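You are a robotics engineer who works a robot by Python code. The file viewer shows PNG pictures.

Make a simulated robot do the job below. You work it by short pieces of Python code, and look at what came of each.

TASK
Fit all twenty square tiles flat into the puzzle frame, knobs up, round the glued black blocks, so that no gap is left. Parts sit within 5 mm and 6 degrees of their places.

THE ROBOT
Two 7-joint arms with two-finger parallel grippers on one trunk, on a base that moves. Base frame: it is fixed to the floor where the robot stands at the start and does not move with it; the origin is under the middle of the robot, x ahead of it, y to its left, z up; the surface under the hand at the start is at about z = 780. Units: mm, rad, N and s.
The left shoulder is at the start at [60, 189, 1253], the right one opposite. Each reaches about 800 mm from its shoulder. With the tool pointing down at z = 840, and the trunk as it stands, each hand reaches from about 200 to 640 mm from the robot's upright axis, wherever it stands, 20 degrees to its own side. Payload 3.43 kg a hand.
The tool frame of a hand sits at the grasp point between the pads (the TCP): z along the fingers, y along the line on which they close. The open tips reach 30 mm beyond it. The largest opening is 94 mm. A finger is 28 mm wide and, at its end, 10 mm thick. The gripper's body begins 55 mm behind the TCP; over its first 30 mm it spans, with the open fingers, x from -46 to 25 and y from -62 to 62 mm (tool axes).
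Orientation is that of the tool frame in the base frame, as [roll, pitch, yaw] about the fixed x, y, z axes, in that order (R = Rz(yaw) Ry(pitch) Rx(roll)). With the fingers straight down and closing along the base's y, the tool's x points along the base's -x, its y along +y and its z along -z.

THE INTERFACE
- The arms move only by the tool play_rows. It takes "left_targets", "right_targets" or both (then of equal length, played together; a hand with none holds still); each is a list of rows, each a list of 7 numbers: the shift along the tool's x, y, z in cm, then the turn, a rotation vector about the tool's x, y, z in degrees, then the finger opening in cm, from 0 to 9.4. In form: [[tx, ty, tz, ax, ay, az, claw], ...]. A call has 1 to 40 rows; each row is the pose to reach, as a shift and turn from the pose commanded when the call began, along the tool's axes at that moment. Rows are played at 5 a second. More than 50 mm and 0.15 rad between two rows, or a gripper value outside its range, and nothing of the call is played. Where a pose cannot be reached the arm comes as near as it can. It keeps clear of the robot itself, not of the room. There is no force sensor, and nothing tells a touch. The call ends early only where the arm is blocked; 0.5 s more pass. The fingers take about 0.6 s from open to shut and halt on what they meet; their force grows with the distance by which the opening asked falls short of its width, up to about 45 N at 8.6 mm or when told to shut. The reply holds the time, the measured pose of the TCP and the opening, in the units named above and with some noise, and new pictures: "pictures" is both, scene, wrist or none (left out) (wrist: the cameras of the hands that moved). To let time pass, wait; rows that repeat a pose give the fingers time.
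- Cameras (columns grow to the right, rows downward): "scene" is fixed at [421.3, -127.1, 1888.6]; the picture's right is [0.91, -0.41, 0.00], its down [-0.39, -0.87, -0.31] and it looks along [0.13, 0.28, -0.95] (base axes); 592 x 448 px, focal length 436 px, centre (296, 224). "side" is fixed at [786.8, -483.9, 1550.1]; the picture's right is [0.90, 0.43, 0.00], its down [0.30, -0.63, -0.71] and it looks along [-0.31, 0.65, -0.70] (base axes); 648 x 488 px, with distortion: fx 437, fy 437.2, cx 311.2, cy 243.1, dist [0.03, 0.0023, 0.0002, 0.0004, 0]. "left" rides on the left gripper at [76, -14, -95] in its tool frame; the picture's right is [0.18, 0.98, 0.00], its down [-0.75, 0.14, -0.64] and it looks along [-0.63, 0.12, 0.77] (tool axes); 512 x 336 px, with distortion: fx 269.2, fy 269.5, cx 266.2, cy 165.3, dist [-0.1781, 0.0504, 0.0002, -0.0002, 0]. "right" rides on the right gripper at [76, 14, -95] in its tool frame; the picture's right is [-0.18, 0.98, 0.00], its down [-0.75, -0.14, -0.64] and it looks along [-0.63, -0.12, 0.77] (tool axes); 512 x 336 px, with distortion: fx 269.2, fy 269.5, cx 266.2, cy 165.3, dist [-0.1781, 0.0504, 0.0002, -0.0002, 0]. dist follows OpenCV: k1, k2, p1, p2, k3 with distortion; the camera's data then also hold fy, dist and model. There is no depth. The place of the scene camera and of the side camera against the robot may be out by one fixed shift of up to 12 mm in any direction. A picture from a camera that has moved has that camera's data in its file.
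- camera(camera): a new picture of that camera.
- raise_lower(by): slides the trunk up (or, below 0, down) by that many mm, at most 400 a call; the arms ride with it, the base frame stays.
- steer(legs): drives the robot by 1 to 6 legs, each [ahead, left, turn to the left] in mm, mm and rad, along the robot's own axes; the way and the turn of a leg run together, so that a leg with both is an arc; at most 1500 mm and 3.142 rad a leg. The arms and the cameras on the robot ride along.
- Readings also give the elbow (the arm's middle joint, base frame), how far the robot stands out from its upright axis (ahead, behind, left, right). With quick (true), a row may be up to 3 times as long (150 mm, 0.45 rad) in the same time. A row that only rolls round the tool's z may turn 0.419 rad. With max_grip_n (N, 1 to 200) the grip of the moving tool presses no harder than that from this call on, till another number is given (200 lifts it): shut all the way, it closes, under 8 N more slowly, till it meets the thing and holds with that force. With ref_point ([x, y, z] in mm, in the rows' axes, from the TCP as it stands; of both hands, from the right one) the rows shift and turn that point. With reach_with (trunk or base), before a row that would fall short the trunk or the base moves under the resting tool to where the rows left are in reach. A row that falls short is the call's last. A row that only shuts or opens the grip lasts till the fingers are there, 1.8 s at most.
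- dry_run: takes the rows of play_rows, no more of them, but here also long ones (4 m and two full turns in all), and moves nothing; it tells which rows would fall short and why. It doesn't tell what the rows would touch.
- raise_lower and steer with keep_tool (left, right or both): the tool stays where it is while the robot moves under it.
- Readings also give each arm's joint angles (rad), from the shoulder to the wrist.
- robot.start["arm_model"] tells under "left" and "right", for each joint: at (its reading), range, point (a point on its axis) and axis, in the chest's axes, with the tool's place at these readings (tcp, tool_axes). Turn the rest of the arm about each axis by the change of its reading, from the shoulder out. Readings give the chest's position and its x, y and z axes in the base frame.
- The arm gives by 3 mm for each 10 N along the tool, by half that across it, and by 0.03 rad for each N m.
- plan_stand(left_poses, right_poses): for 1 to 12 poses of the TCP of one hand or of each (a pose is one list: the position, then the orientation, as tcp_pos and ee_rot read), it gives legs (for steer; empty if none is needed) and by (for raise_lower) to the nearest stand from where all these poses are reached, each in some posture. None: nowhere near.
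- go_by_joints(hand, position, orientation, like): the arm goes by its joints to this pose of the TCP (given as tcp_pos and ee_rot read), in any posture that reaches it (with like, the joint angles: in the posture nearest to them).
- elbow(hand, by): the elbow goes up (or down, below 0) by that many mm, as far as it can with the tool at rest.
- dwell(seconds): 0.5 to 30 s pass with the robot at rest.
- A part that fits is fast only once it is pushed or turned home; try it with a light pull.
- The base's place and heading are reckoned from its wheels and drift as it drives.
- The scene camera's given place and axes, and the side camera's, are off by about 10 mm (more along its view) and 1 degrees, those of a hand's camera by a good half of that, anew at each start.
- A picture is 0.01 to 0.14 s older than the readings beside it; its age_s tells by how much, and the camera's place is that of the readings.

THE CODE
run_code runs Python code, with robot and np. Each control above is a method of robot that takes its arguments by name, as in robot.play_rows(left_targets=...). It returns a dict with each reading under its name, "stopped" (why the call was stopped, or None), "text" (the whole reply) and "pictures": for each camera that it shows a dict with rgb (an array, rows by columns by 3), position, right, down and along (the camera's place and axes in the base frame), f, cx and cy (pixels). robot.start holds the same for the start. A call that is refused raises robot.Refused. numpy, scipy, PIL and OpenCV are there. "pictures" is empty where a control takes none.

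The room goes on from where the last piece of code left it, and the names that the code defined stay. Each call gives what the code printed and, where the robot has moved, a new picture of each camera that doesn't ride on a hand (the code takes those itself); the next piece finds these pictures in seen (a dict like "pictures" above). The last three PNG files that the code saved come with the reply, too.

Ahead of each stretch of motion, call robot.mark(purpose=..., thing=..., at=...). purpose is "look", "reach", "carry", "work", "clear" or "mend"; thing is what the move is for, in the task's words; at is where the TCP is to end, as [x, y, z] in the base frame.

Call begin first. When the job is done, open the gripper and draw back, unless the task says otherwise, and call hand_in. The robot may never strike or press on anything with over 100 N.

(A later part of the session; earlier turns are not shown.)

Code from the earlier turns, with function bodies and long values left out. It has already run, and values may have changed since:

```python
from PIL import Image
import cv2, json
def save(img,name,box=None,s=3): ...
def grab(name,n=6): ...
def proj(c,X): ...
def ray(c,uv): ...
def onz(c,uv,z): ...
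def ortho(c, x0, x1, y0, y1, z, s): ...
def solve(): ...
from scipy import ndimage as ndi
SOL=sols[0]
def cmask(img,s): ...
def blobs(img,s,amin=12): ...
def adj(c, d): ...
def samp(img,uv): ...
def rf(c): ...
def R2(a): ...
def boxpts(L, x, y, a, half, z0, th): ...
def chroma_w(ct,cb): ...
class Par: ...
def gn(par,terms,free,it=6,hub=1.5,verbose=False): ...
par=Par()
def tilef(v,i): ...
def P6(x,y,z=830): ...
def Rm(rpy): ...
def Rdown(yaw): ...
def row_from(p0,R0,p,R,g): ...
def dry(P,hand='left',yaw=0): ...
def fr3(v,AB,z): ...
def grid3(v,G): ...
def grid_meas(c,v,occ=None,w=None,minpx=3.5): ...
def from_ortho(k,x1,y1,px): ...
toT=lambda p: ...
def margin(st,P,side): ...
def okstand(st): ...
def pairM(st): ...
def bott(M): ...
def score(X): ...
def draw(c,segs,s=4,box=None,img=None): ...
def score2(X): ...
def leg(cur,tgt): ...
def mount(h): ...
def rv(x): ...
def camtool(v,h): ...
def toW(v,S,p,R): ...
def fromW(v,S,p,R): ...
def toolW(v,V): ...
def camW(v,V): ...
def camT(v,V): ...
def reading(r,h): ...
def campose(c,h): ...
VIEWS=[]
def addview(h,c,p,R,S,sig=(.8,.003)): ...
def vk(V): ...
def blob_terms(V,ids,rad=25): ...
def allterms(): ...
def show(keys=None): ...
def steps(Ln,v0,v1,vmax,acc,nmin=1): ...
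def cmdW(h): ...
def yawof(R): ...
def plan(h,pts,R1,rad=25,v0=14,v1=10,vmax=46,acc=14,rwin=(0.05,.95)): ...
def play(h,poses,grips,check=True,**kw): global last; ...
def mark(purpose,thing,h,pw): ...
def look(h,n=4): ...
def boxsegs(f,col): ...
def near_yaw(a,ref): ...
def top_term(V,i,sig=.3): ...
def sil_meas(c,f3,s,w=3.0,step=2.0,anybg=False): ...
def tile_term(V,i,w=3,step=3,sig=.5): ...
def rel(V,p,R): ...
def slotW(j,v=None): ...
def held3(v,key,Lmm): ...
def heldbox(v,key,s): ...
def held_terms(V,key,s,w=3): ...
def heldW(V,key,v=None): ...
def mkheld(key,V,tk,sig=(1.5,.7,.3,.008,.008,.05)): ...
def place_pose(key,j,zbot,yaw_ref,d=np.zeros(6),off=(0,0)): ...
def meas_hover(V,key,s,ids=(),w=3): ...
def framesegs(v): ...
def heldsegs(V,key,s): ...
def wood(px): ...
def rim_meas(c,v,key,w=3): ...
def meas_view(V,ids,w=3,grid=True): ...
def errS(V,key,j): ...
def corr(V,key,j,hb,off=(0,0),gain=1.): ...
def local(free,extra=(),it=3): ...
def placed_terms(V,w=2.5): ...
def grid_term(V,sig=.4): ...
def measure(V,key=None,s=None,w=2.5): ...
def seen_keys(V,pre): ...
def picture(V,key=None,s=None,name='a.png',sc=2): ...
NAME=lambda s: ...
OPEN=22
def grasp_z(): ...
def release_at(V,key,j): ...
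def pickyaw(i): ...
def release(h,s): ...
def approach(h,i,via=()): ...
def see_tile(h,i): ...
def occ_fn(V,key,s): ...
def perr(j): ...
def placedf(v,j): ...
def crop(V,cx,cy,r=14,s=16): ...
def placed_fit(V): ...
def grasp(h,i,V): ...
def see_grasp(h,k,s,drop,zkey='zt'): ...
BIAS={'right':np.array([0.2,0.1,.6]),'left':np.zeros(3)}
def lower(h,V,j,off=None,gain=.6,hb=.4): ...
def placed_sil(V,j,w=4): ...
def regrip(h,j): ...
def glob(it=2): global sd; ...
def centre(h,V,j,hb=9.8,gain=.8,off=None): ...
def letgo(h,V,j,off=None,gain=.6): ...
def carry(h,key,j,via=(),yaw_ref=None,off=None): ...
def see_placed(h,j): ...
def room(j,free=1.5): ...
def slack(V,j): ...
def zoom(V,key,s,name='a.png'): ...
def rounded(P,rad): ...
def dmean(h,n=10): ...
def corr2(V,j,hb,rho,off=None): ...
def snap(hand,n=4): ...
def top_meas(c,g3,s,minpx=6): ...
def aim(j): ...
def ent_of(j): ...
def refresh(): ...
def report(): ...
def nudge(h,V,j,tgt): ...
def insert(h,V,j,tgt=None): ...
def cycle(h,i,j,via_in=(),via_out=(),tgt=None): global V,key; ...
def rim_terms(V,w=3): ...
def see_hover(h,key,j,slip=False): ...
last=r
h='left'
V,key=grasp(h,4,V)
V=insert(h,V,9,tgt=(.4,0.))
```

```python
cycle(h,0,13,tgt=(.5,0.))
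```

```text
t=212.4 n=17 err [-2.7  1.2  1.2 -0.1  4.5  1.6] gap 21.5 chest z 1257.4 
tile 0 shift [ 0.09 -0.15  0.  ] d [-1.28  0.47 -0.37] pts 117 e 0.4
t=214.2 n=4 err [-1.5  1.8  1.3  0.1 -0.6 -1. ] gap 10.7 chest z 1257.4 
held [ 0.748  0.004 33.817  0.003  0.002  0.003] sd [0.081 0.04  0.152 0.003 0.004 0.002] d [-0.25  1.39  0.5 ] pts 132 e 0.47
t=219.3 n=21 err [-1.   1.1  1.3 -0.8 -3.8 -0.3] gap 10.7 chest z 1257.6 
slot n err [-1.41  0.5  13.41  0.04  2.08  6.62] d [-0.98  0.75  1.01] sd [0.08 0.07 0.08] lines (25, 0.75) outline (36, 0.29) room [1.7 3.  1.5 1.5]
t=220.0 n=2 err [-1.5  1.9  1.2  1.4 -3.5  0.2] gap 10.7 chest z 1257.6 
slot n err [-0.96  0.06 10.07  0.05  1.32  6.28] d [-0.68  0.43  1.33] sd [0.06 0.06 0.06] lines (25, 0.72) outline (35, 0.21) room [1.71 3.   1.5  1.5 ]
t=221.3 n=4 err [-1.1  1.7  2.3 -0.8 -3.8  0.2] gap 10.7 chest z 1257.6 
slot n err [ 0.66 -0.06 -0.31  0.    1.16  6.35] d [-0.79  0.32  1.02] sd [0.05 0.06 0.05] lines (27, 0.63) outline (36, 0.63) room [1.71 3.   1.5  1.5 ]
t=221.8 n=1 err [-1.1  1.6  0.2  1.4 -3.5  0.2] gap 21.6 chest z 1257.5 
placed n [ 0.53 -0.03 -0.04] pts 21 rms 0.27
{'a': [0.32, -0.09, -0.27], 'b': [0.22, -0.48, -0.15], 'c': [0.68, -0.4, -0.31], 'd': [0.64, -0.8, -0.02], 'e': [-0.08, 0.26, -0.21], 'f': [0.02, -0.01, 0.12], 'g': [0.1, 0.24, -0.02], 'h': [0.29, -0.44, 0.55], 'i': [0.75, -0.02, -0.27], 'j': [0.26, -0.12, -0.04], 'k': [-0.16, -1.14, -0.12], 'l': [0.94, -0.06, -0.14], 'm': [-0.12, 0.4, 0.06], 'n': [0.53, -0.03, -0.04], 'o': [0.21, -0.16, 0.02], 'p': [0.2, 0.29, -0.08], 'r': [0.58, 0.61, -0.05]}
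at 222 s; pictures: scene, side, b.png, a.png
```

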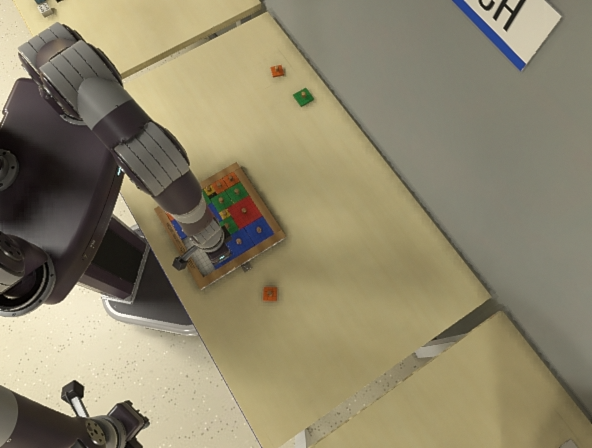

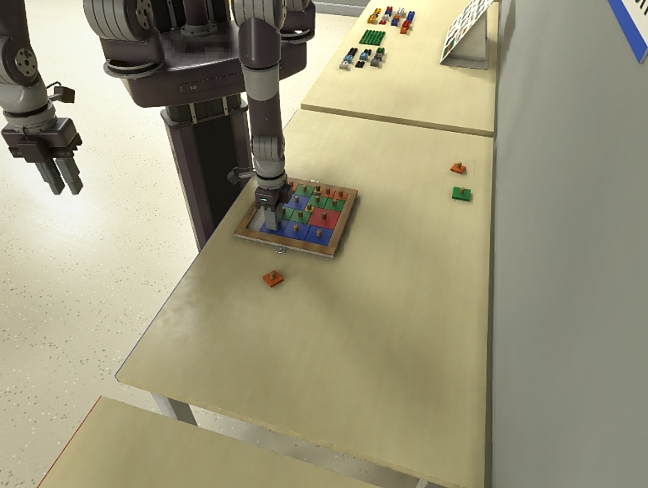

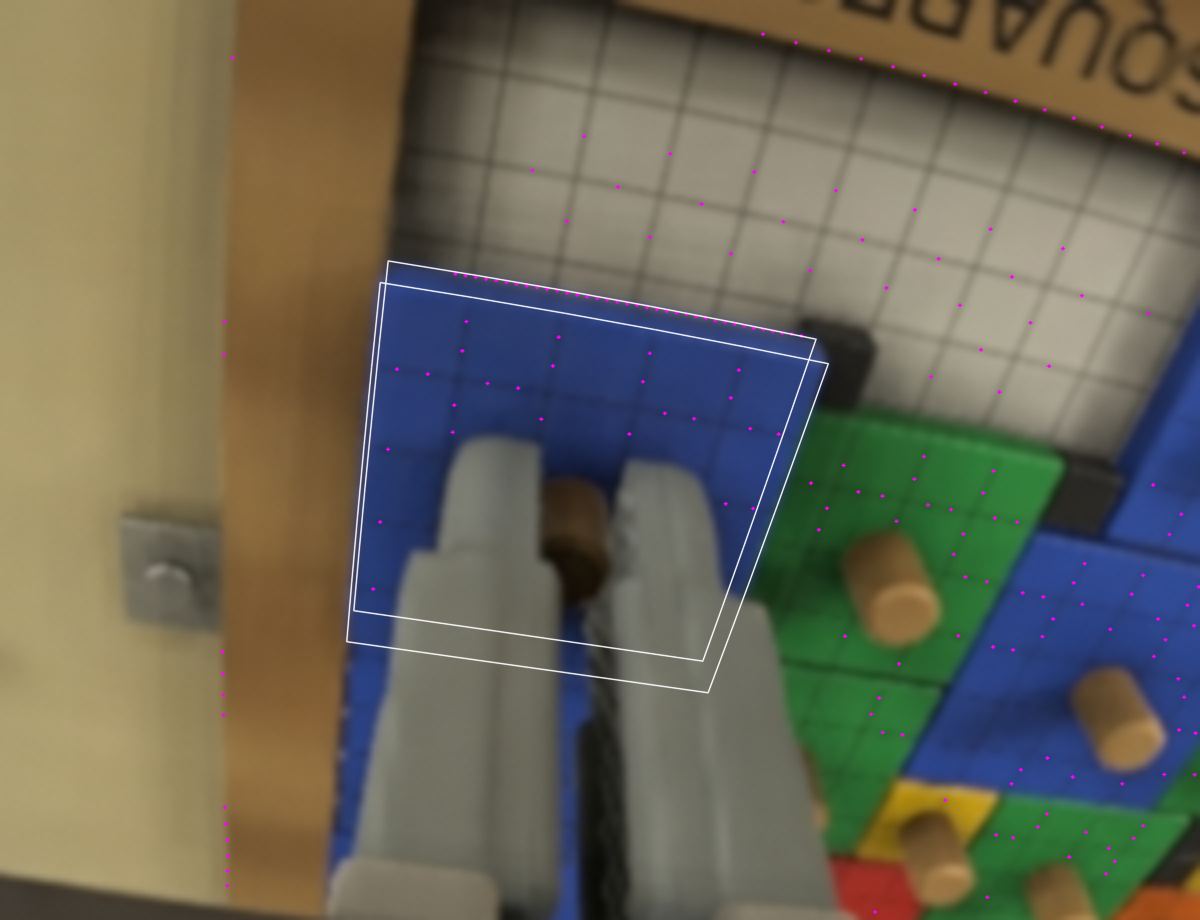

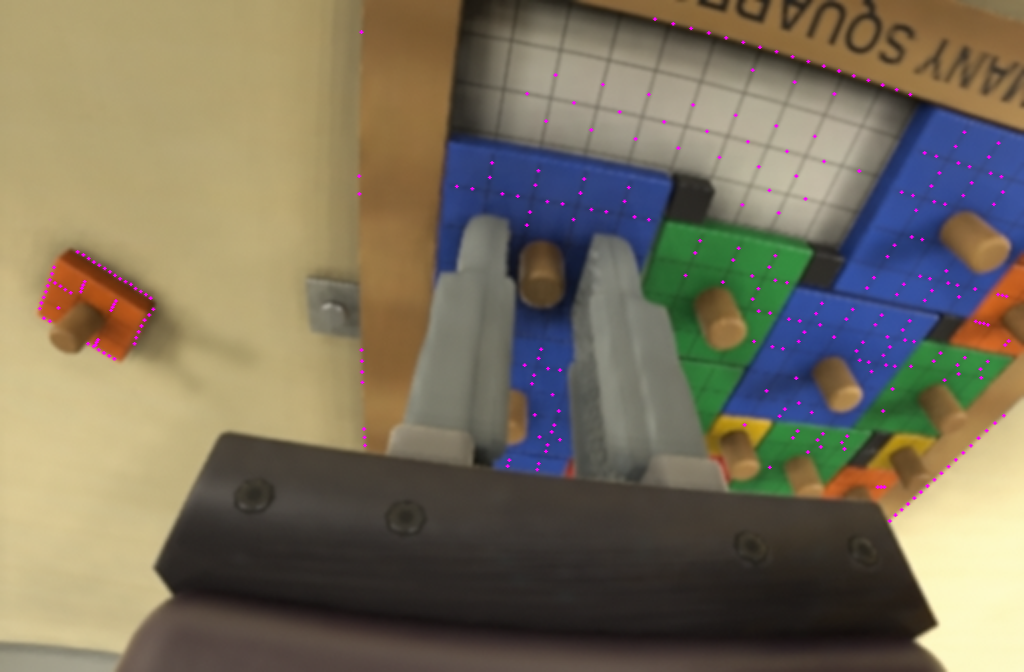

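```python
src_white=105
def grid_meas(c,v,occ=None,w=None,minpx=3.5):
    img=rf(c);H,W=img.shape[:2];G=[];T=[]
    for i in range(1,18):
        for j in range(18):
            for o in(.32,.68): G.append((i,j+o));T.append((0,1));G.append((j+o,i));T.append((1,0))
    G=np.array(G,float);T=np.array(T,float);X=grid3(v,G);rr=X-c['position'];dz=rr@c['along']
    k=(dz>20)&(np.hypot(rr@c['right'],rr@c['down'])<1.45*dz);G=G[k];T=T[k]
    if len(G)==0: return None
    p=proj(c,grid3(v,G));tg=proj(c,grid3(v,G+.01*T))-p;tl=np.linalg.norm(tg,axis=1)*100;tg/=np.linalg.norm(tg,axis=1)[:,None]
    n=np.c_[tg[:,1],-tg[:,0]];sp=np.abs(((proj(c,grid3(v,G+.01*T[:,::-1]))-p)*n).sum(1))*100
    k=(sp>minpx)&(p[:,0]>6)&(p[:,0]<W-7)&(p[:,1]>6)&(p[:,1]<H-7)
    G,T,p,tg,tl,n,sp=[a[k] for a in(G,T,p,tg,tl,n,sp)]
    if len(G)<5: return None
    ts=np.linspace(-.33,.33,37)
    prof=np.mean([samp(img,p[:,None]+ts[None,:,None]*(n*sp[:,None])[:,None]+k*(tg*tl[:,None])[:,None]) for k in(-.16,-.08,0,.08,.16)],0)
    g=prof.mean(2);mean=prof.mean(1)
    white=(mean.mean(1)>65)&((prof.max(2)-prof.min(2)).max(1)<.3*mean.mean(1))&(g.min(1)>.6*g.max(1))&(mean[:,0]>=mean[:,2])
    gs=ndi.gaussian_filter1d(g,1.5,axis=1);d2=ndi.gaussian_filter1d(g,3.,axis=1,order=2,mode='nearest')
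    i0=7+np.argmax(d2[:,7:-7],1);ar=np.arange(len(G))
    y0,y1,y2=d2[ar,i0-1],d2[ar,i0],d2[ar,i0+1];fr=.5*(y0-y2)/(y0-2*y1+y2-1e-9)
    dep=np.minimum(gs[ar,np.maximum(i0-8,0)],gs[ar,np.minimum(i0+8,36)])-gs[ar,i0]
    ok=white&(i0>7)&(i0<29)&(dep>3)
    off=(ts[i0]+fr*.66/36)*sp
    if ok.sum()<3: return None
    return dict(G=G[ok],n=n[ok],m=(p+off[:,None]*n)[ok])
glob(2)
V=approach(h,3);V,key=grasp(h,3,V);BIAS[h]=dmean(h);refresh()
V=carry(h,key,16,via=[(520,380)],off=ent_of(16));picture(V,key,4,sc=3)
```

```text
global 0.252 39075 18
right [-4.1747  2.6152 -3.3117  0.0009 -0.0119 -0.0061] [0.108 0.152 0.184 0.001 0.001 0.001]
left [-1.7137 -2.8829 -5.3314 -0.0008 -0.0059 -0.0004] [0.177 0.209 0.31  0.001 0.001 0.001]
zt [779.569] [0.56]
zf [787.9786] [0.557]
zr [794.3239] [0.557]
th [8.0246] [0.017]
gap [1.2502] [0.026]
fr [379.6146 299.8553   0.1464] [0.04  0.036 0.   ]
SA [  5.5698 -11.1456  -0.1641  -0.0022  -0.0032  -0.0333] [0.168 0.112 0.552 0.001 0.001 0.001]
SB [13.36   15.7965  0.3836 -0.0014 -0.0003  0.0281] [0.269 0.198 0.557 0.001 0.001 0.001]
{'b': [0.2, -0.47, -0.13], 'c': [0.67, -0.38, -0.29], 'a': [0.3, -0.04, -0.27], 'e': [-0.13, 0.28, -0.2], 'f': [0.0, -0.0, 0.13], 'h': [0.27, -0.41, 0.56], 'i': [0.74, 0.0, -0.26], 'k': [-0.18, -1.11, -0.11], 'l': [0.94, -0.02, -0.14], 'd': [0.64, -0.79, -0.0], 'o': [0.2, -0.11, 0.02], 'r': [0.56, 0.64, -0.04], 'p': [0.19, 0.35, -0.09], 'j': [0.27, -0.1, -0.04], 'g': [0.12, 0.24, -0.02], 'm': [-0.11, 0.42, 0.07], 'n': [0.56, -0.04, -0.02]}
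t=226.1 n=16 err [-0.3  2.   1.   0.3 -1.1 -0.3] gap 21.6 chest z 1258.3 
tile 3 shift [-0.05  0.05  0.  ] d [ 1.96  0.76 -1.33] pts 86 e 0.41
t=228.0 n=4 err [-1.   3.4  1.6  0.1  0.9 -1.6] gap 10.6 chest z 1258.3 
held [-0.009 -0.091 34.164  0.005  0.003  0.001] sd [0.129 0.06  0.251 0.004 0.005 0.003] d [ 0.95  0.22 -0.17] pts 80 e 0.42
t=232.7 n=19 err [-2.2  1.5 -0.3  1.7 -4.   3.1] gap 10.6 chest z 1259.7 
slot q err [-1.09  0.25 11.94  0.13  2.97  5.99] d [-1.13 -0.1  -1.23] sd [0.07 0.08 0.08] lines (10, 0.36) outline (13, 0.48) room [1.37 1.5  1.9  1.5 ]
at 233 s; pictures: scene, side, a.png
```

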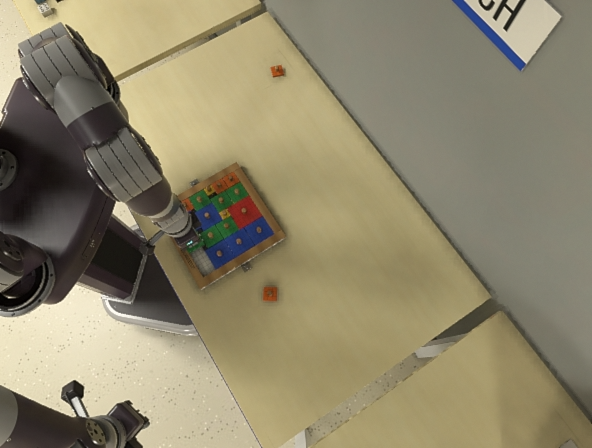

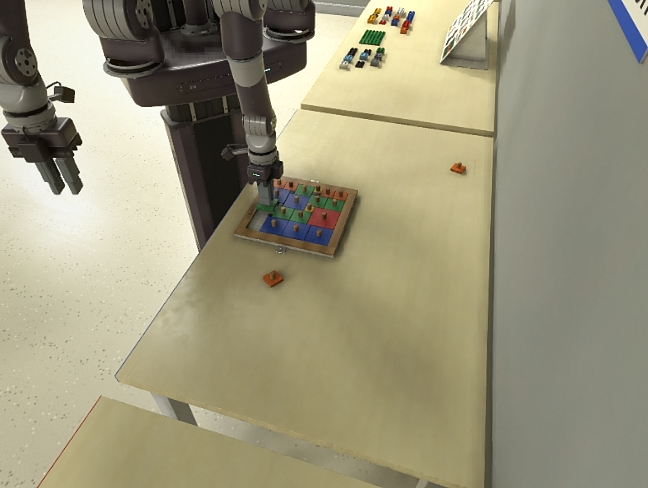

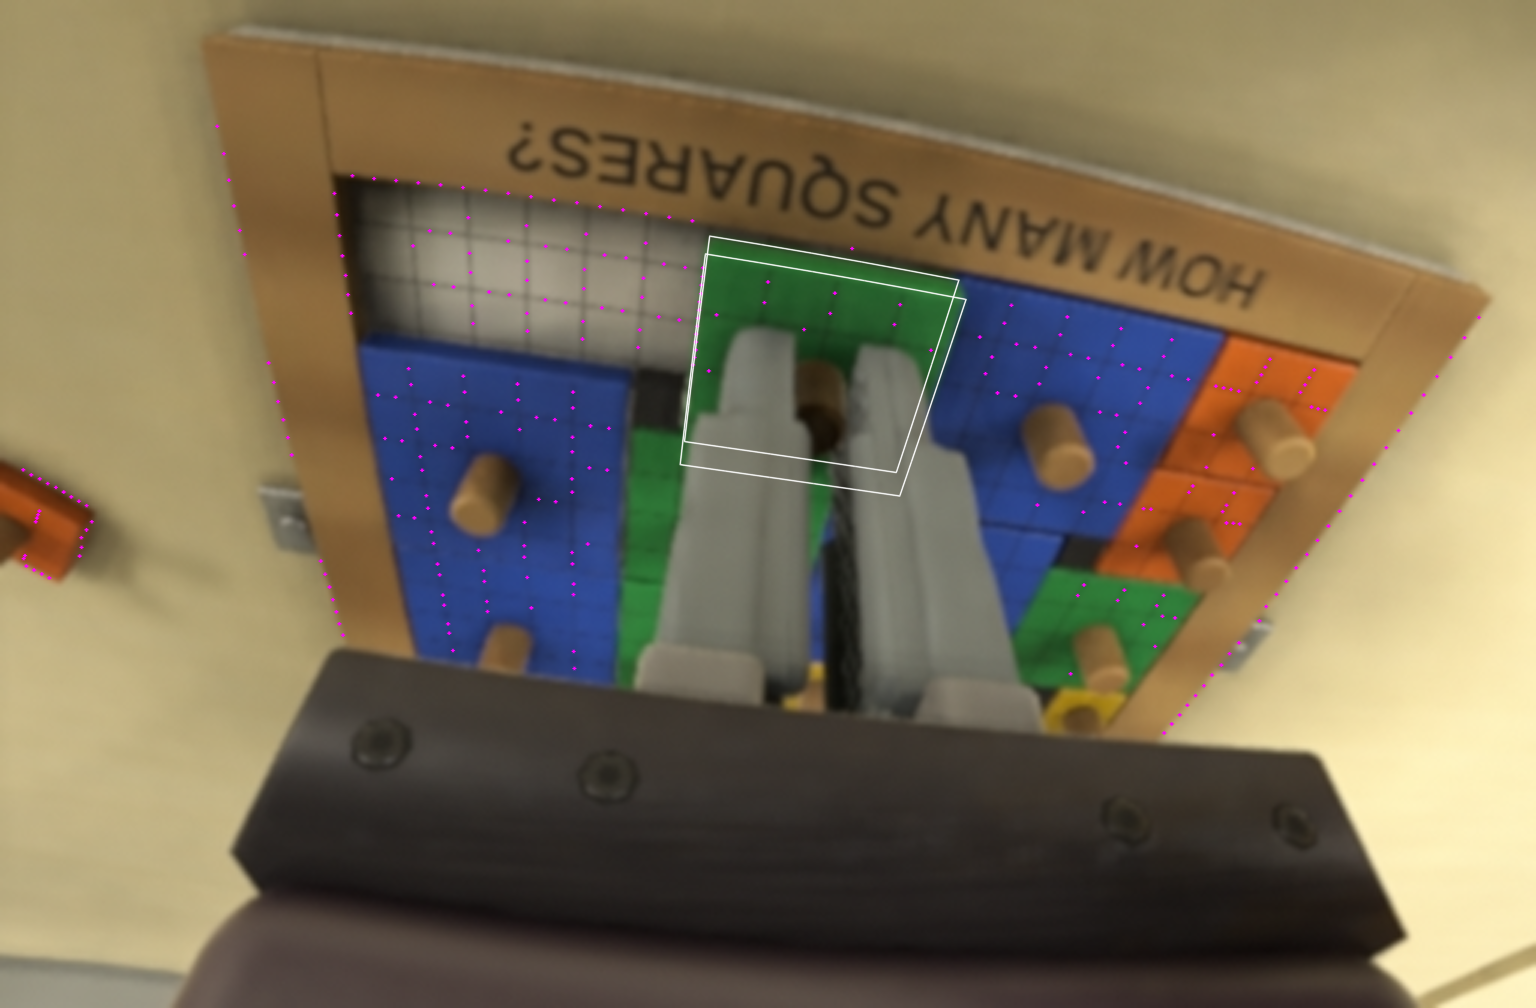

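```python
V=insert(h,V,16,tgt=(0,.6));picture(V,name='b.png')
V=approach(h,1,via=[(520,420)]);V,key=grasp(h,1,V);BIAS[h]=dmean(h);refresh()
V=carry(h,key,18,via=[(500,400)],off=ent_of(18));picture(V,key,3,sc=3)
```

```text
t=233.5 n=2 err [-1.3  2.3  1.1  1.7 -4.   4.4] gap 10.6 chest z 1259.7 
slot q err [-0.16  1.32 10.29  0.08  2.73  6.36] d [-0.82  1.06 -0.64] sd [0.06 0.06 0.06] lines (11, 0.51) outline (12, 0.6) room [1.37 1.5  1.89 1.5 ]
t=234.4 n=2 err [-0.6  2.   0.5  1.7 -4.   5.3] gap 10.6 chest z 1259.7 
slot q err [ 0.09 -0.23 10.12  0.04  2.54  7.65] d [-0.54  0.55 -0.2 ] sd [0.05 0.06 0.06] lines (10, 0.43) outline (13, 0.57) room [1.41 1.5  1.9  1.5 ]
t=235.5 n=4 err [-1.3  2.3 -0.1  1.7 -4.   4.3] gap 10.6 chest z 1259.7 
slot q err [0.29 1.25 0.12 0.03 2.42 6.47] d [-0.31  1.09 -0.07] sd [0.05 0.05 0.05] lines (8, 0.25) outline (17, 0.31) room [1.41 1.5  1.95 1.5 ]
t=236.1 n=1 err [-1.   2.2 -0.5  3.7 -3.7  4.3] gap 21.7 chest z 1259.7 
placed q [0.26 0.81 0.22] pts 7 rms 0.27
t=240.0 n=17 err [-0.3  3.3  1.9  1.9 -2.   3.4] gap 21.7 chest z 1260.2 
tile 1 shift [-1.42 -0.68 -0.01] d [ 0.4   0.19 -0.37] pts 67 e 0.46
t=242.2 n=4 err [-1.   1.6  0.2  1.7 -3.   1.5] gap 10.7 chest z 1260.2 
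held [-0.89   0.002 32.645  0.     0.    -0.002] sd [0.259 0.141 0.527 0.005 0.005 0.008] d [ 0.   0.  -0.7] pts 33 e 0.21
t=247.3 n=20 err [-3.2  1.6  1.2 -0.4 -3.2 -4.4] gap 10.7 chest z 1259.7 
slot s err [-1.08 -0.61 13.66 -0.25  1.25 -0.69] d [-1.46  0.06  0.07] sd [0.08 0.09 0.11] lines (2, 0.34) outline (3, 0.55) room [1.5  1.5  2.26 3.  ]
at 247 s; pictures: scene, side, b.png, a.png
```

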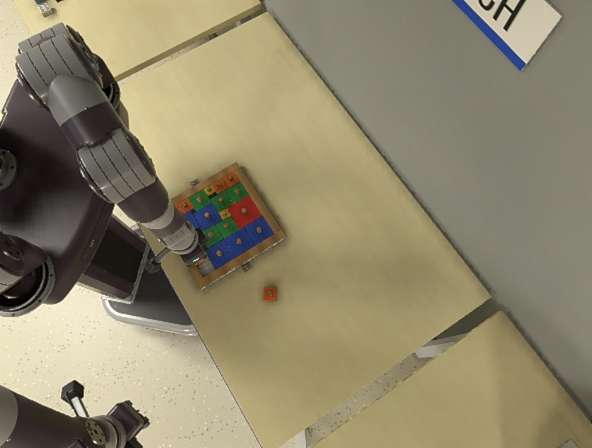

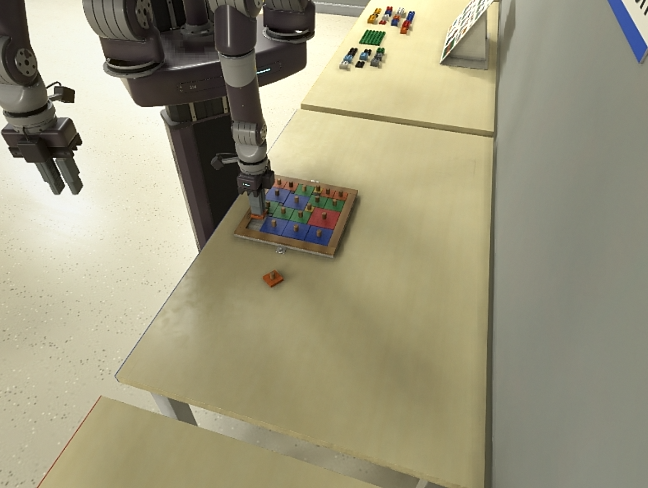

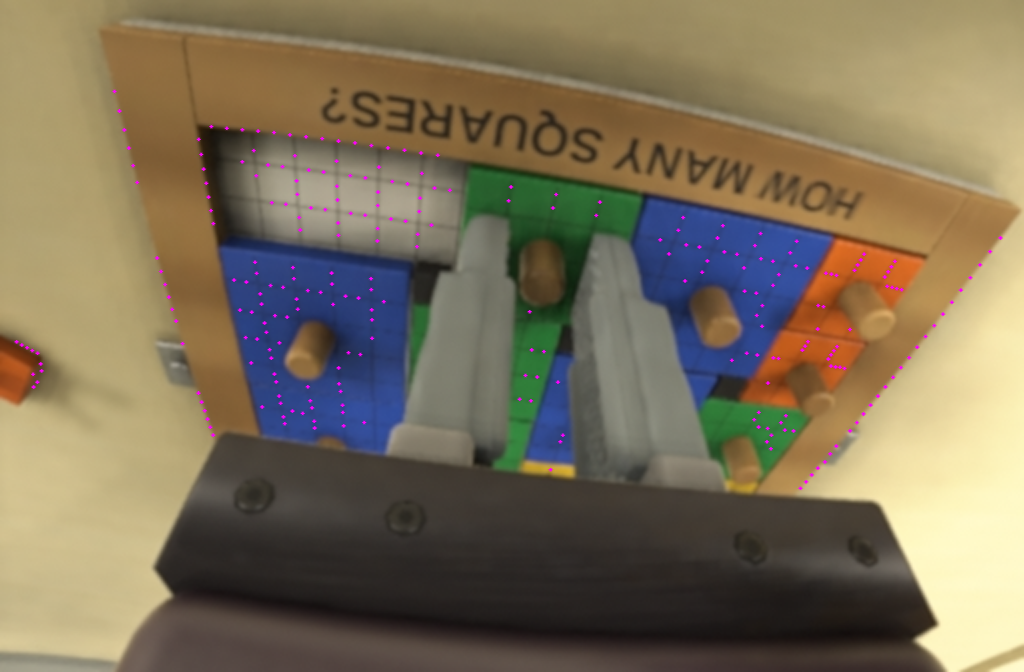

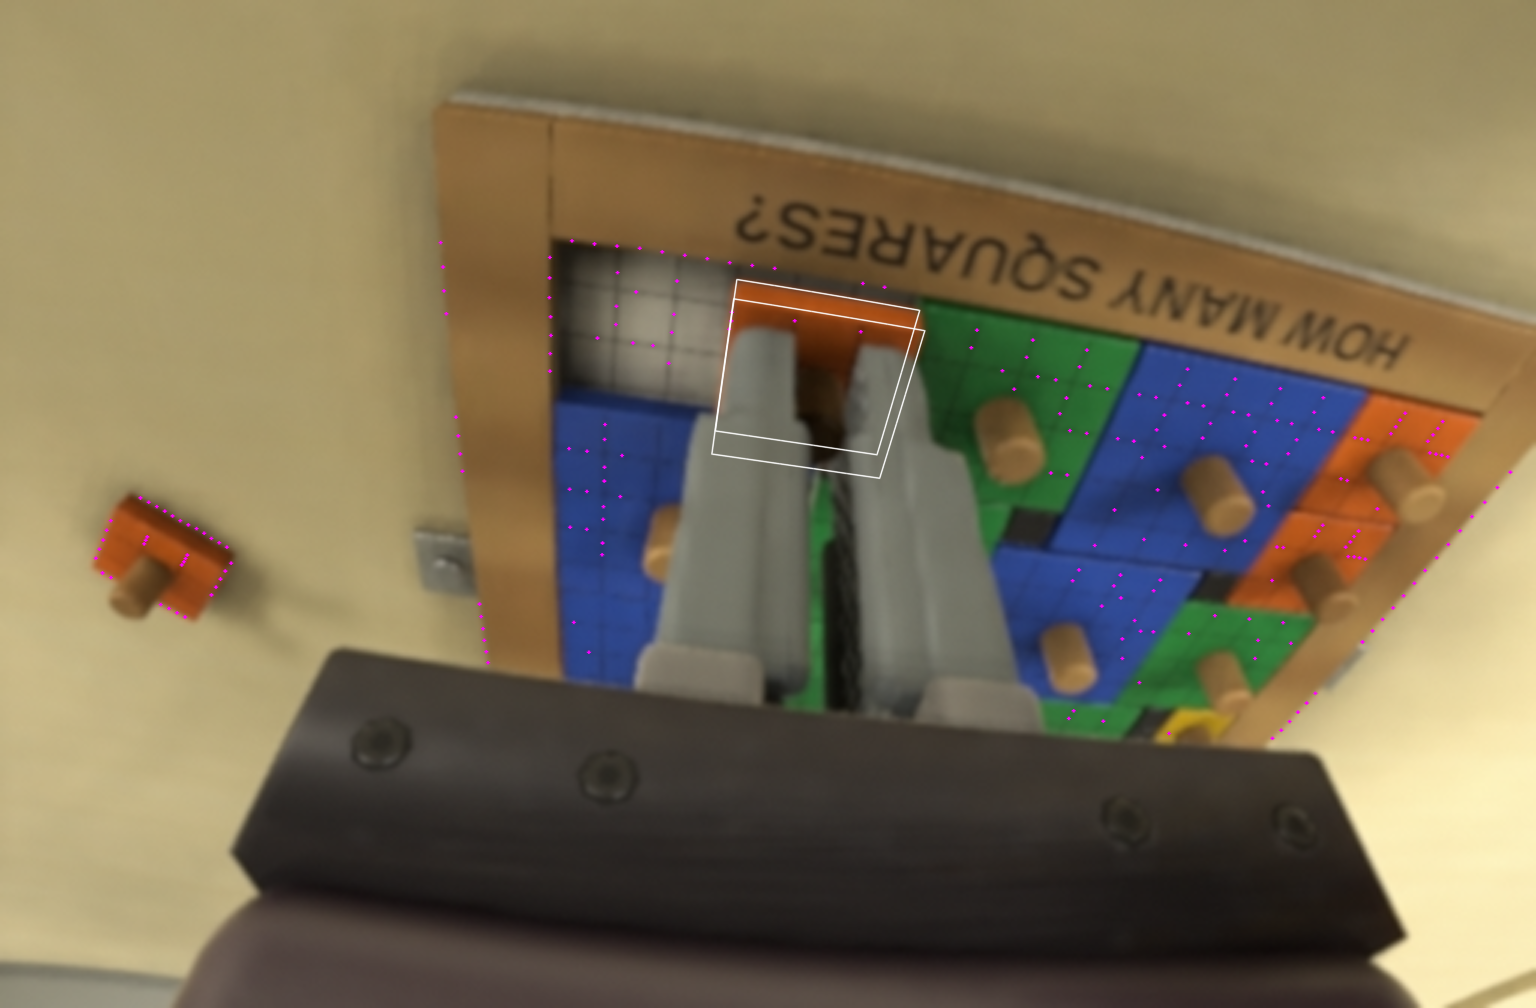

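```python
def firm(key):
    Vg=[W_ for W_ in VIEWS if any(key in t[0] for t in W_['terms'])][0]
    par.pr[key][0][2]=33.9;par.pr[key][1][2]=.4;par.pr[Vg['k']][1][2]=3.
    sd_,_,_=local([key,Vg['k']]);print(par.v[key].round(3),sd_[key].round(3))
firm(key);print(errS(V,key,18).round(2))
V=insert(h,V,18,tgt=(0,.7));picture(V,name='b.png')
V=approach(h,15);V,key=grasp(h,15,V);firm(key);BIAS[h]=dmean(h);refresh()
V=carry(h,key,19,off=ent_of(19));picture(V,key,3,sc=3)
```

```text
[-1.302  0.075 33.524 -0.     0.001 -0.001] [0.189 0.133 0.366 0.005 0.005 0.008]
[-0.67 -0.53 12.77 -0.32  1.51 -0.72]
t=247.9 n=2 err [-2.2  0.5  1.9  2.7 -3.8 -0.8] gap 10.7 chest z 1259.7 
slot s err [ 0.27 -0.41 10.58  0.2   1.82 -2.66] d [-0.58  0.38  0.95] sd [0.06 0.07 0.08] lines (2, 0.6) outline (3, 1.0) room [1.5  1.5  2.26 3.  ]
t=249.0 n=4 err [-1.6  1.9  1.6  4.7 -3.6 -0.8] gap 10.7 chest z 1259.7 
slot s err [ 0.14  1.25  0.17  0.22  1.92 -3.65] d [-0.47  0.61  1.11] sd [0.06 0.06 0.07] lines (2, 0.6) outline (3, 1.32) room [1.5  1.5  2.26 3.  ]
t=249.5 n=1 err [-1.1  1.1  1.4  4.4 -1.6 -0.8] gap 21.9 chest z 1259.6 
placed s [0.13 0.87 0.36] pts 7 rms 0.4
t=251.8 n=9 err [-1.4  0.3 -1.3  5.4 -1.6 -1.1] gap 21.9 chest z 1259.7 
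tile 15 shift [0.36 0.32 0.  ] d [ 0.64  0.4  -1.82] pts 55 e 0.42
t=253.3 n=4 err [-0.9  1.2 -0.1  3.6 -0.7 -1.3] gap 10.8 chest z 1259.7 
held [-0.796  0.047 33.776 -0.001  0.     0.007] sd [0.218 0.135 0.431 0.005 0.005 0.008] d [-0.35 -0.05 -1.03] pts 33 e 0.18
[-0.801  0.048 33.788 -0.001  0.     0.007] [0.173 0.133 0.328 0.005 0.005 0.008]
t=256.0 n=12 err [-1.6  0.9  1.   1.2  0.  -0.4] gap 10.8 chest z 1259.7 
slot t err [ 0.78  0.27 13.01 -0.03  2.9  -2.07] d [-0.02  0.32 -0.47] sd [0.19 0.18 0.3 ] lines (4, 0.48) outline (0, None) room [2.13 1.5  2.33 1.5 ]
at 256 s; pictures: scene, side, b.png, a.png
```

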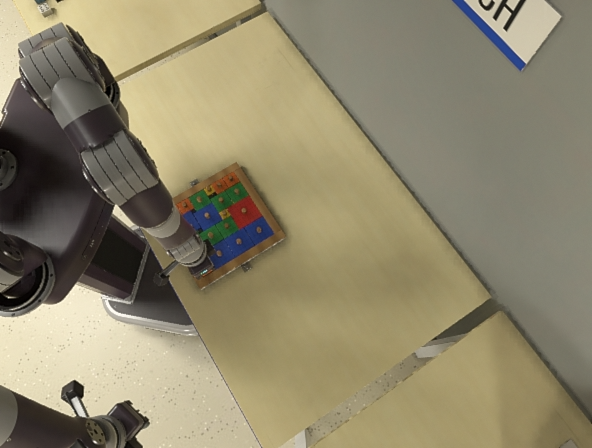

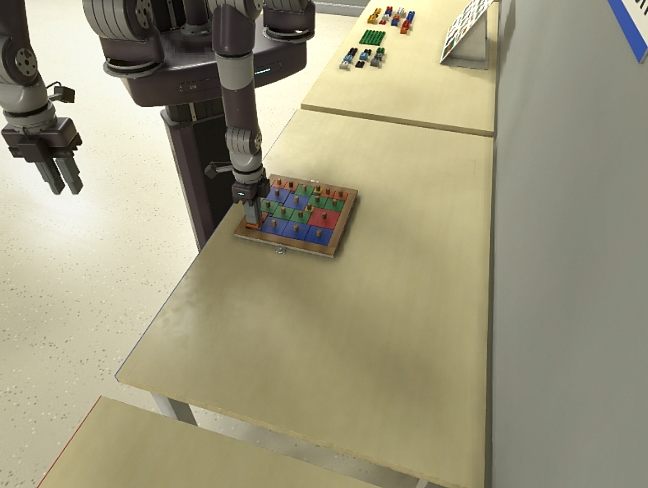

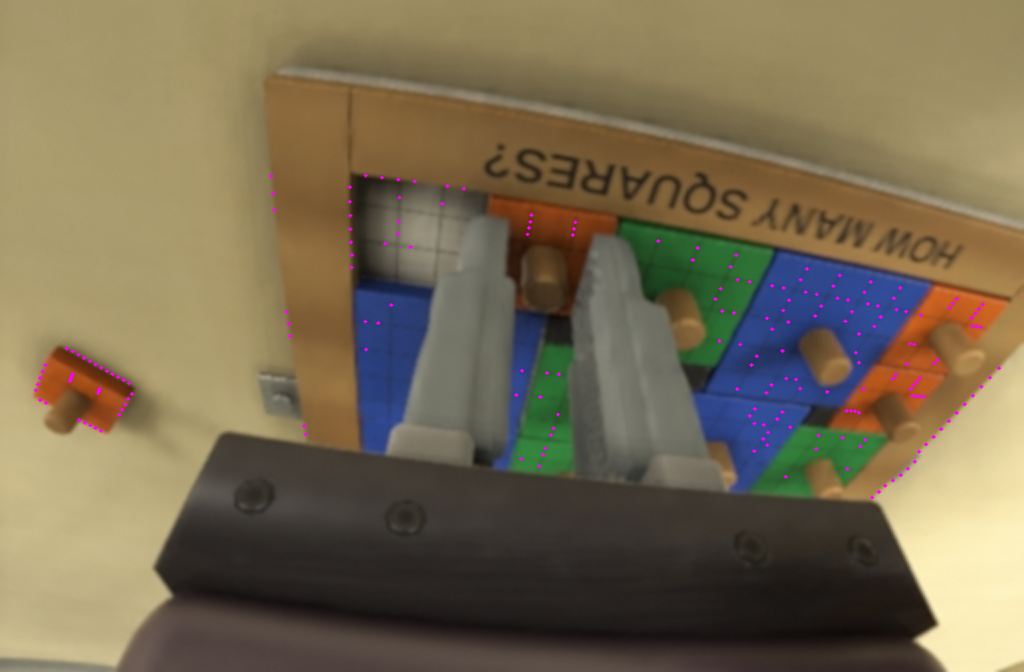

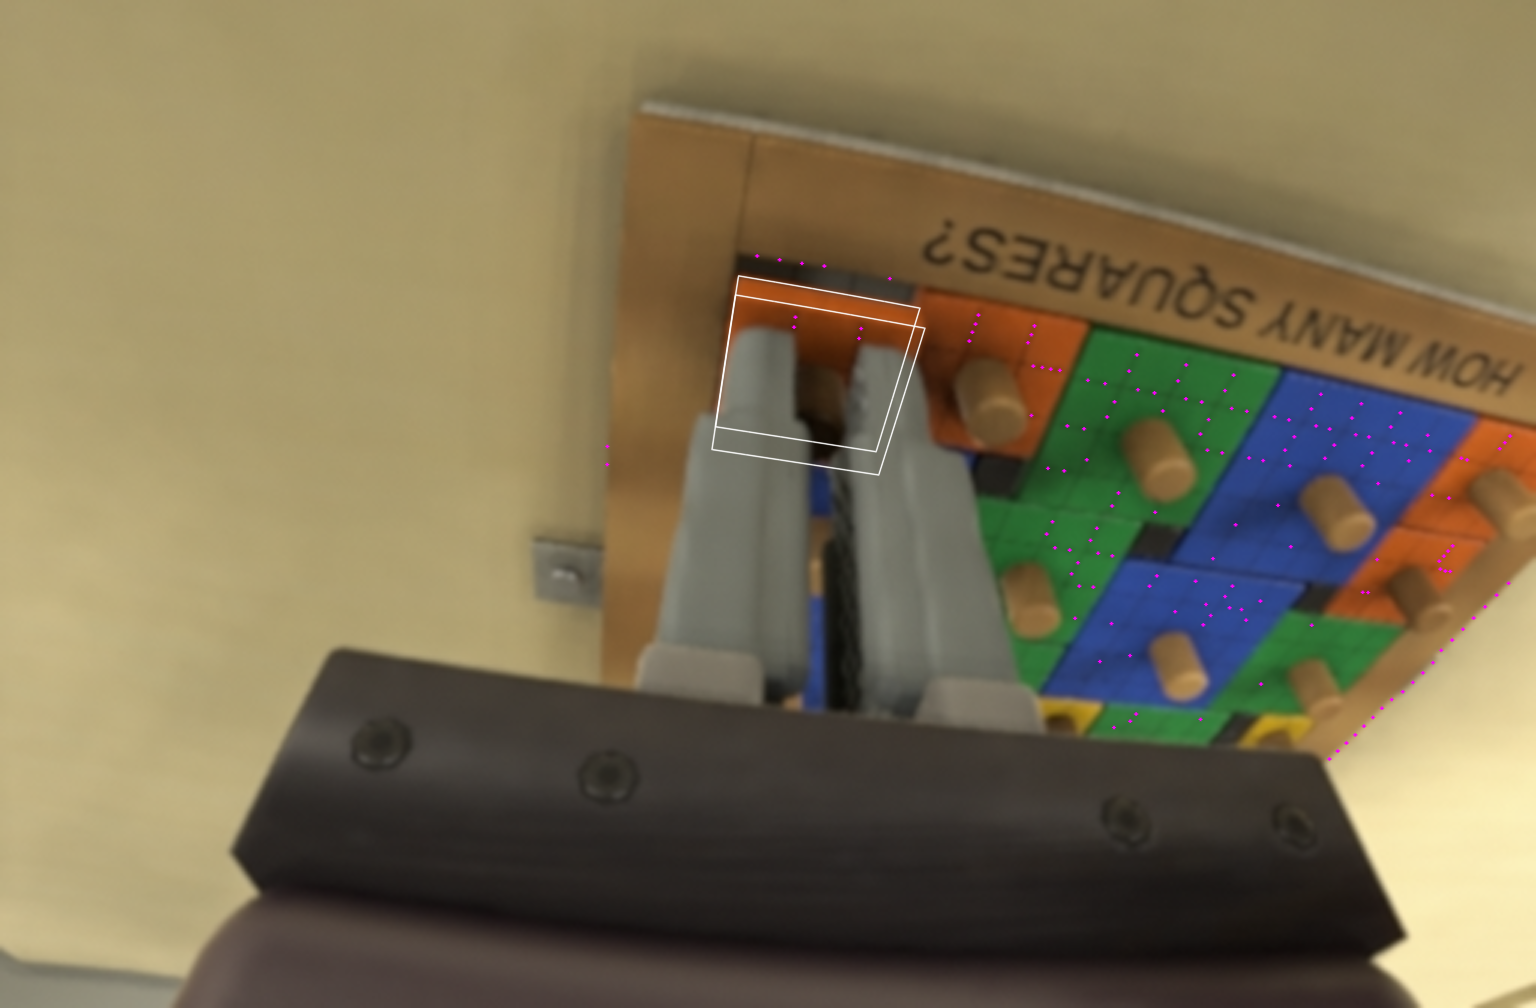

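```python
V=insert(h,V,19,tgt=(.2,.3));picture(V,sc=3);report()
```

```text
t=256.7 n=2 err [-1.5  1.1  1.4  0.2 -0.1 -0.7] gap 10.8 chest z 1259.7 
slot t err [ 0.86  0.05 10.27 -0.03  2.79 -1.27] d [0.21 0.1  0.09] sd [0.17 0.13 0.26] lines (4, 0.44) outline (0, None) room [2.13 1.5  2.33 1.5 ]
t=258.0 n=4 err [-2.3  0.9  0.8  0.5 -2.1 -2.7] gap 10.8 chest z 1259.7 
slot t err [-0.3   0.05 -0.46  0.03  2.61 -1.45] d [-0.47 -0.12 -0.38] sd [0.16 0.1  0.19] lines (4, 0.56) outline (0, None) room [2.13 1.5  2.33 1.5 ]
t=258.5 n=1 err [-0.1  0.4  0.6  1.5 -2.  -2.7] gap 21.8 chest z 1259.7 
placed t [-0.31 -0.18  0.13] pts 7 rms 0.14
{'a': [0.3, -0.04, -0.27], 'b': [0.2, -0.47, -0.13], 'c': [0.67, -0.38, -0.29], 'd': [0.64, -0.79, -0.0], 'e': [-0.13, 0.28, -0.2], 'f': [0.0, 0.06, 0.11], 'g': [0.4, 0.21, -0.02], 'h': [0.25, -0.42, 0.56], 'i': [0.74, -0.01, -0.26], 'j': [0.39, -0.18, -0.02], 'k': [-0.34, -1.04, -0.09], 'l': [0.88, -0.01, -0.18], 'm': [0.04, 0.42, 0.08], 'n': [0.71, -0.14, 0.08], 'o': [0.27, -0.11, 0.1], 'p': [0.1, 0.6, 0.12], 'q': [0.42, 0.92, 0.47], 'r': [0.46, 0.44, 0.05], 's': [-0.24, 0.92, 0.43], 't': [-0.31, -0.18, 0.13]}
at 259 s; pictures: scene, side, a.png
```

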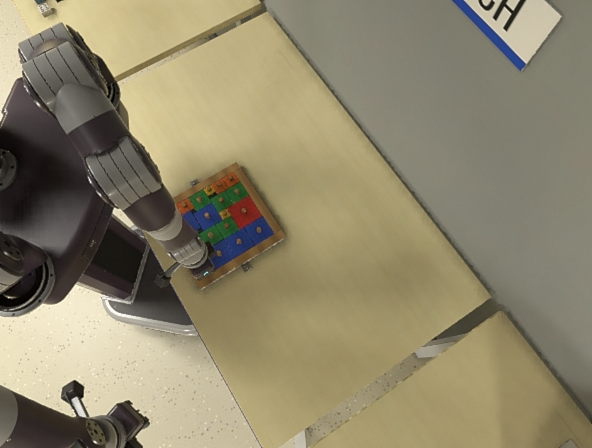

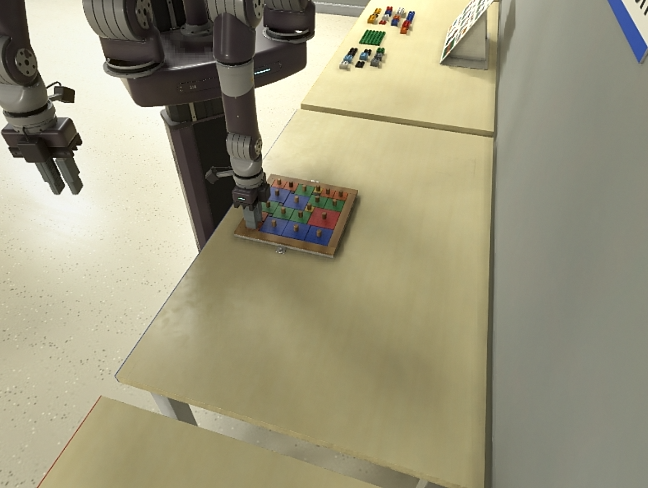

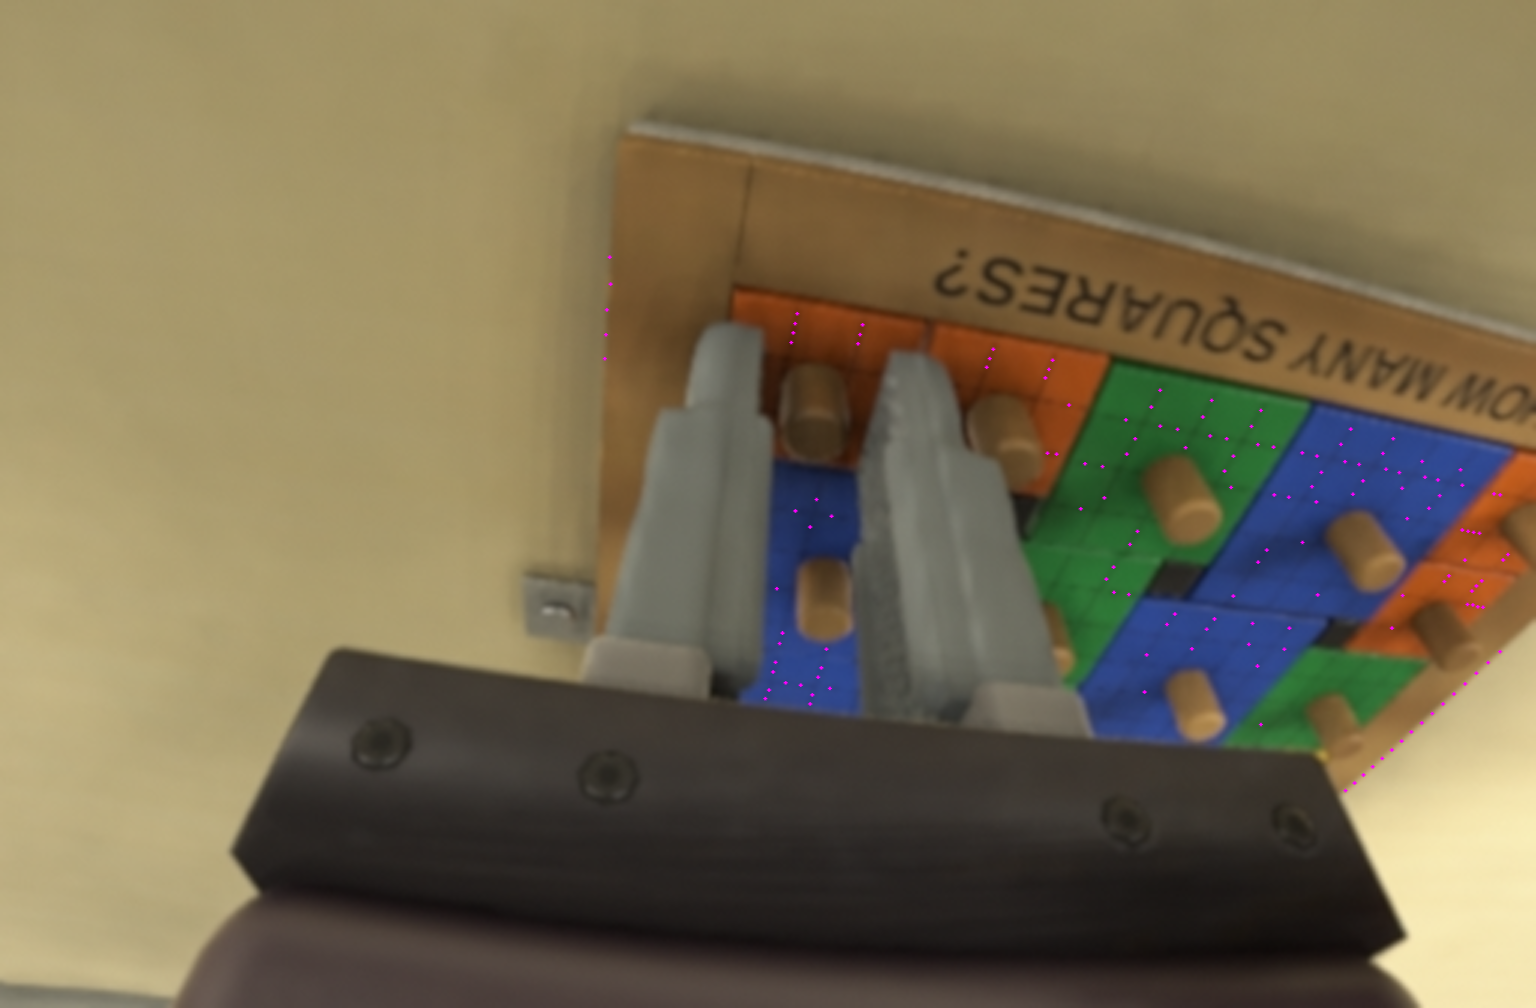

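```python
pw,Rw=cmdW(h);park=np.array([510,520,1050.])
mark('clear','the orange square tile',h,park)
P=plan(h,[pw+[0,0,70],[450,340,980],park],Rw,rad=[(35,50),(100,100)],v0=12,v1=14)
play(h,P,[OPEN if p[2]<pw[2]+40 else 94 for p,R in P])
F={k:adj(grab(k,8),par.v[k]) for k in('scene','side')}
v=par.v;zt_=v['zf'][0]+v['th'][0];sc=4;n=300*sc
A=150-(np.arange(n)+.5)/sc;AA,BB=np.meshgrid(A,A,indexing='ij');X=fr3(v,np.c_[AA.ravel(),BB.ravel()],zt_)
for k,nm in(('scene','a.png'),('side','b.png')):
    uv=proj(F[k],X).reshape(n,n,2).astype(np.float32);im=cv2.remap(F[k]['rgb'],uv[...,0],uv[...,1],cv2.INTER_CUBIC)
    for s,r_,c_ in SOL: cv2.rectangle(im,((42+c_*12)*sc,(42+r_*12)*sc),((42+(c_+s)*12)*sc,(42+(r_+s)*12)*sc),(255,255,255),1)
    Image.fromarray(im).save(nm)
save(F['side']['rgb'],'c.png',(225,160,370,270),8)
E=np.array([perr(j) for j in range(20)]);print(np.hypot(E[:,0],E[:,1]).max(),np.abs(E[:,2]).max());print(last['text'])
```

```text
t=261.9 n=13 err [ 0.8  3.2  0.6 -1.7 -2.4 -3.7] gap 94.2 chest z 1257.1 
1.0941663493271945 0.56
clock: 261.9
left_tcp_pos: [504.6, 505.7, 1050.5]
left_ee_rot: [-3.141, 0.002, -3.02]
left_finger_gap: 94.2
left_joint angles: [0.609, 0.332, 0.302, 2.306, 0.012, 0.201, 0.134]
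left_elbow: [414.0, 509.1, 1513.8]
right_tcp_pos: [91.2, -105.3, 1083.4]
right_ee_rot: [-3.137, 0.003, 2.005]
right_finger_gap: 21.8
right_joint angles: [0.705, 0.157, 0.586, 1.89, -0.005, 0.504, -0.195]
right_elbow: [54.1, 52.0, 1507.9]
left joints allow a turn about the tool's z of: [3.142, -2.793]
trunk travel left (down, up): [-832.0, 158.0]
robot x, y, heading: [80.4, 395.6, -0.636]
stands out: [360.0, 249.0, 394.0, 451.0]
chest position: [80.5, 395.7, 1257.1]
chest axes: [[0.8065, -0.5912, -0.0009], [0.5912, 0.8065, 0.0001], [0.0007, -0.0006, 1.0]]
at 262 s; pictures: scene, side, a.png, b.png, c.png
```

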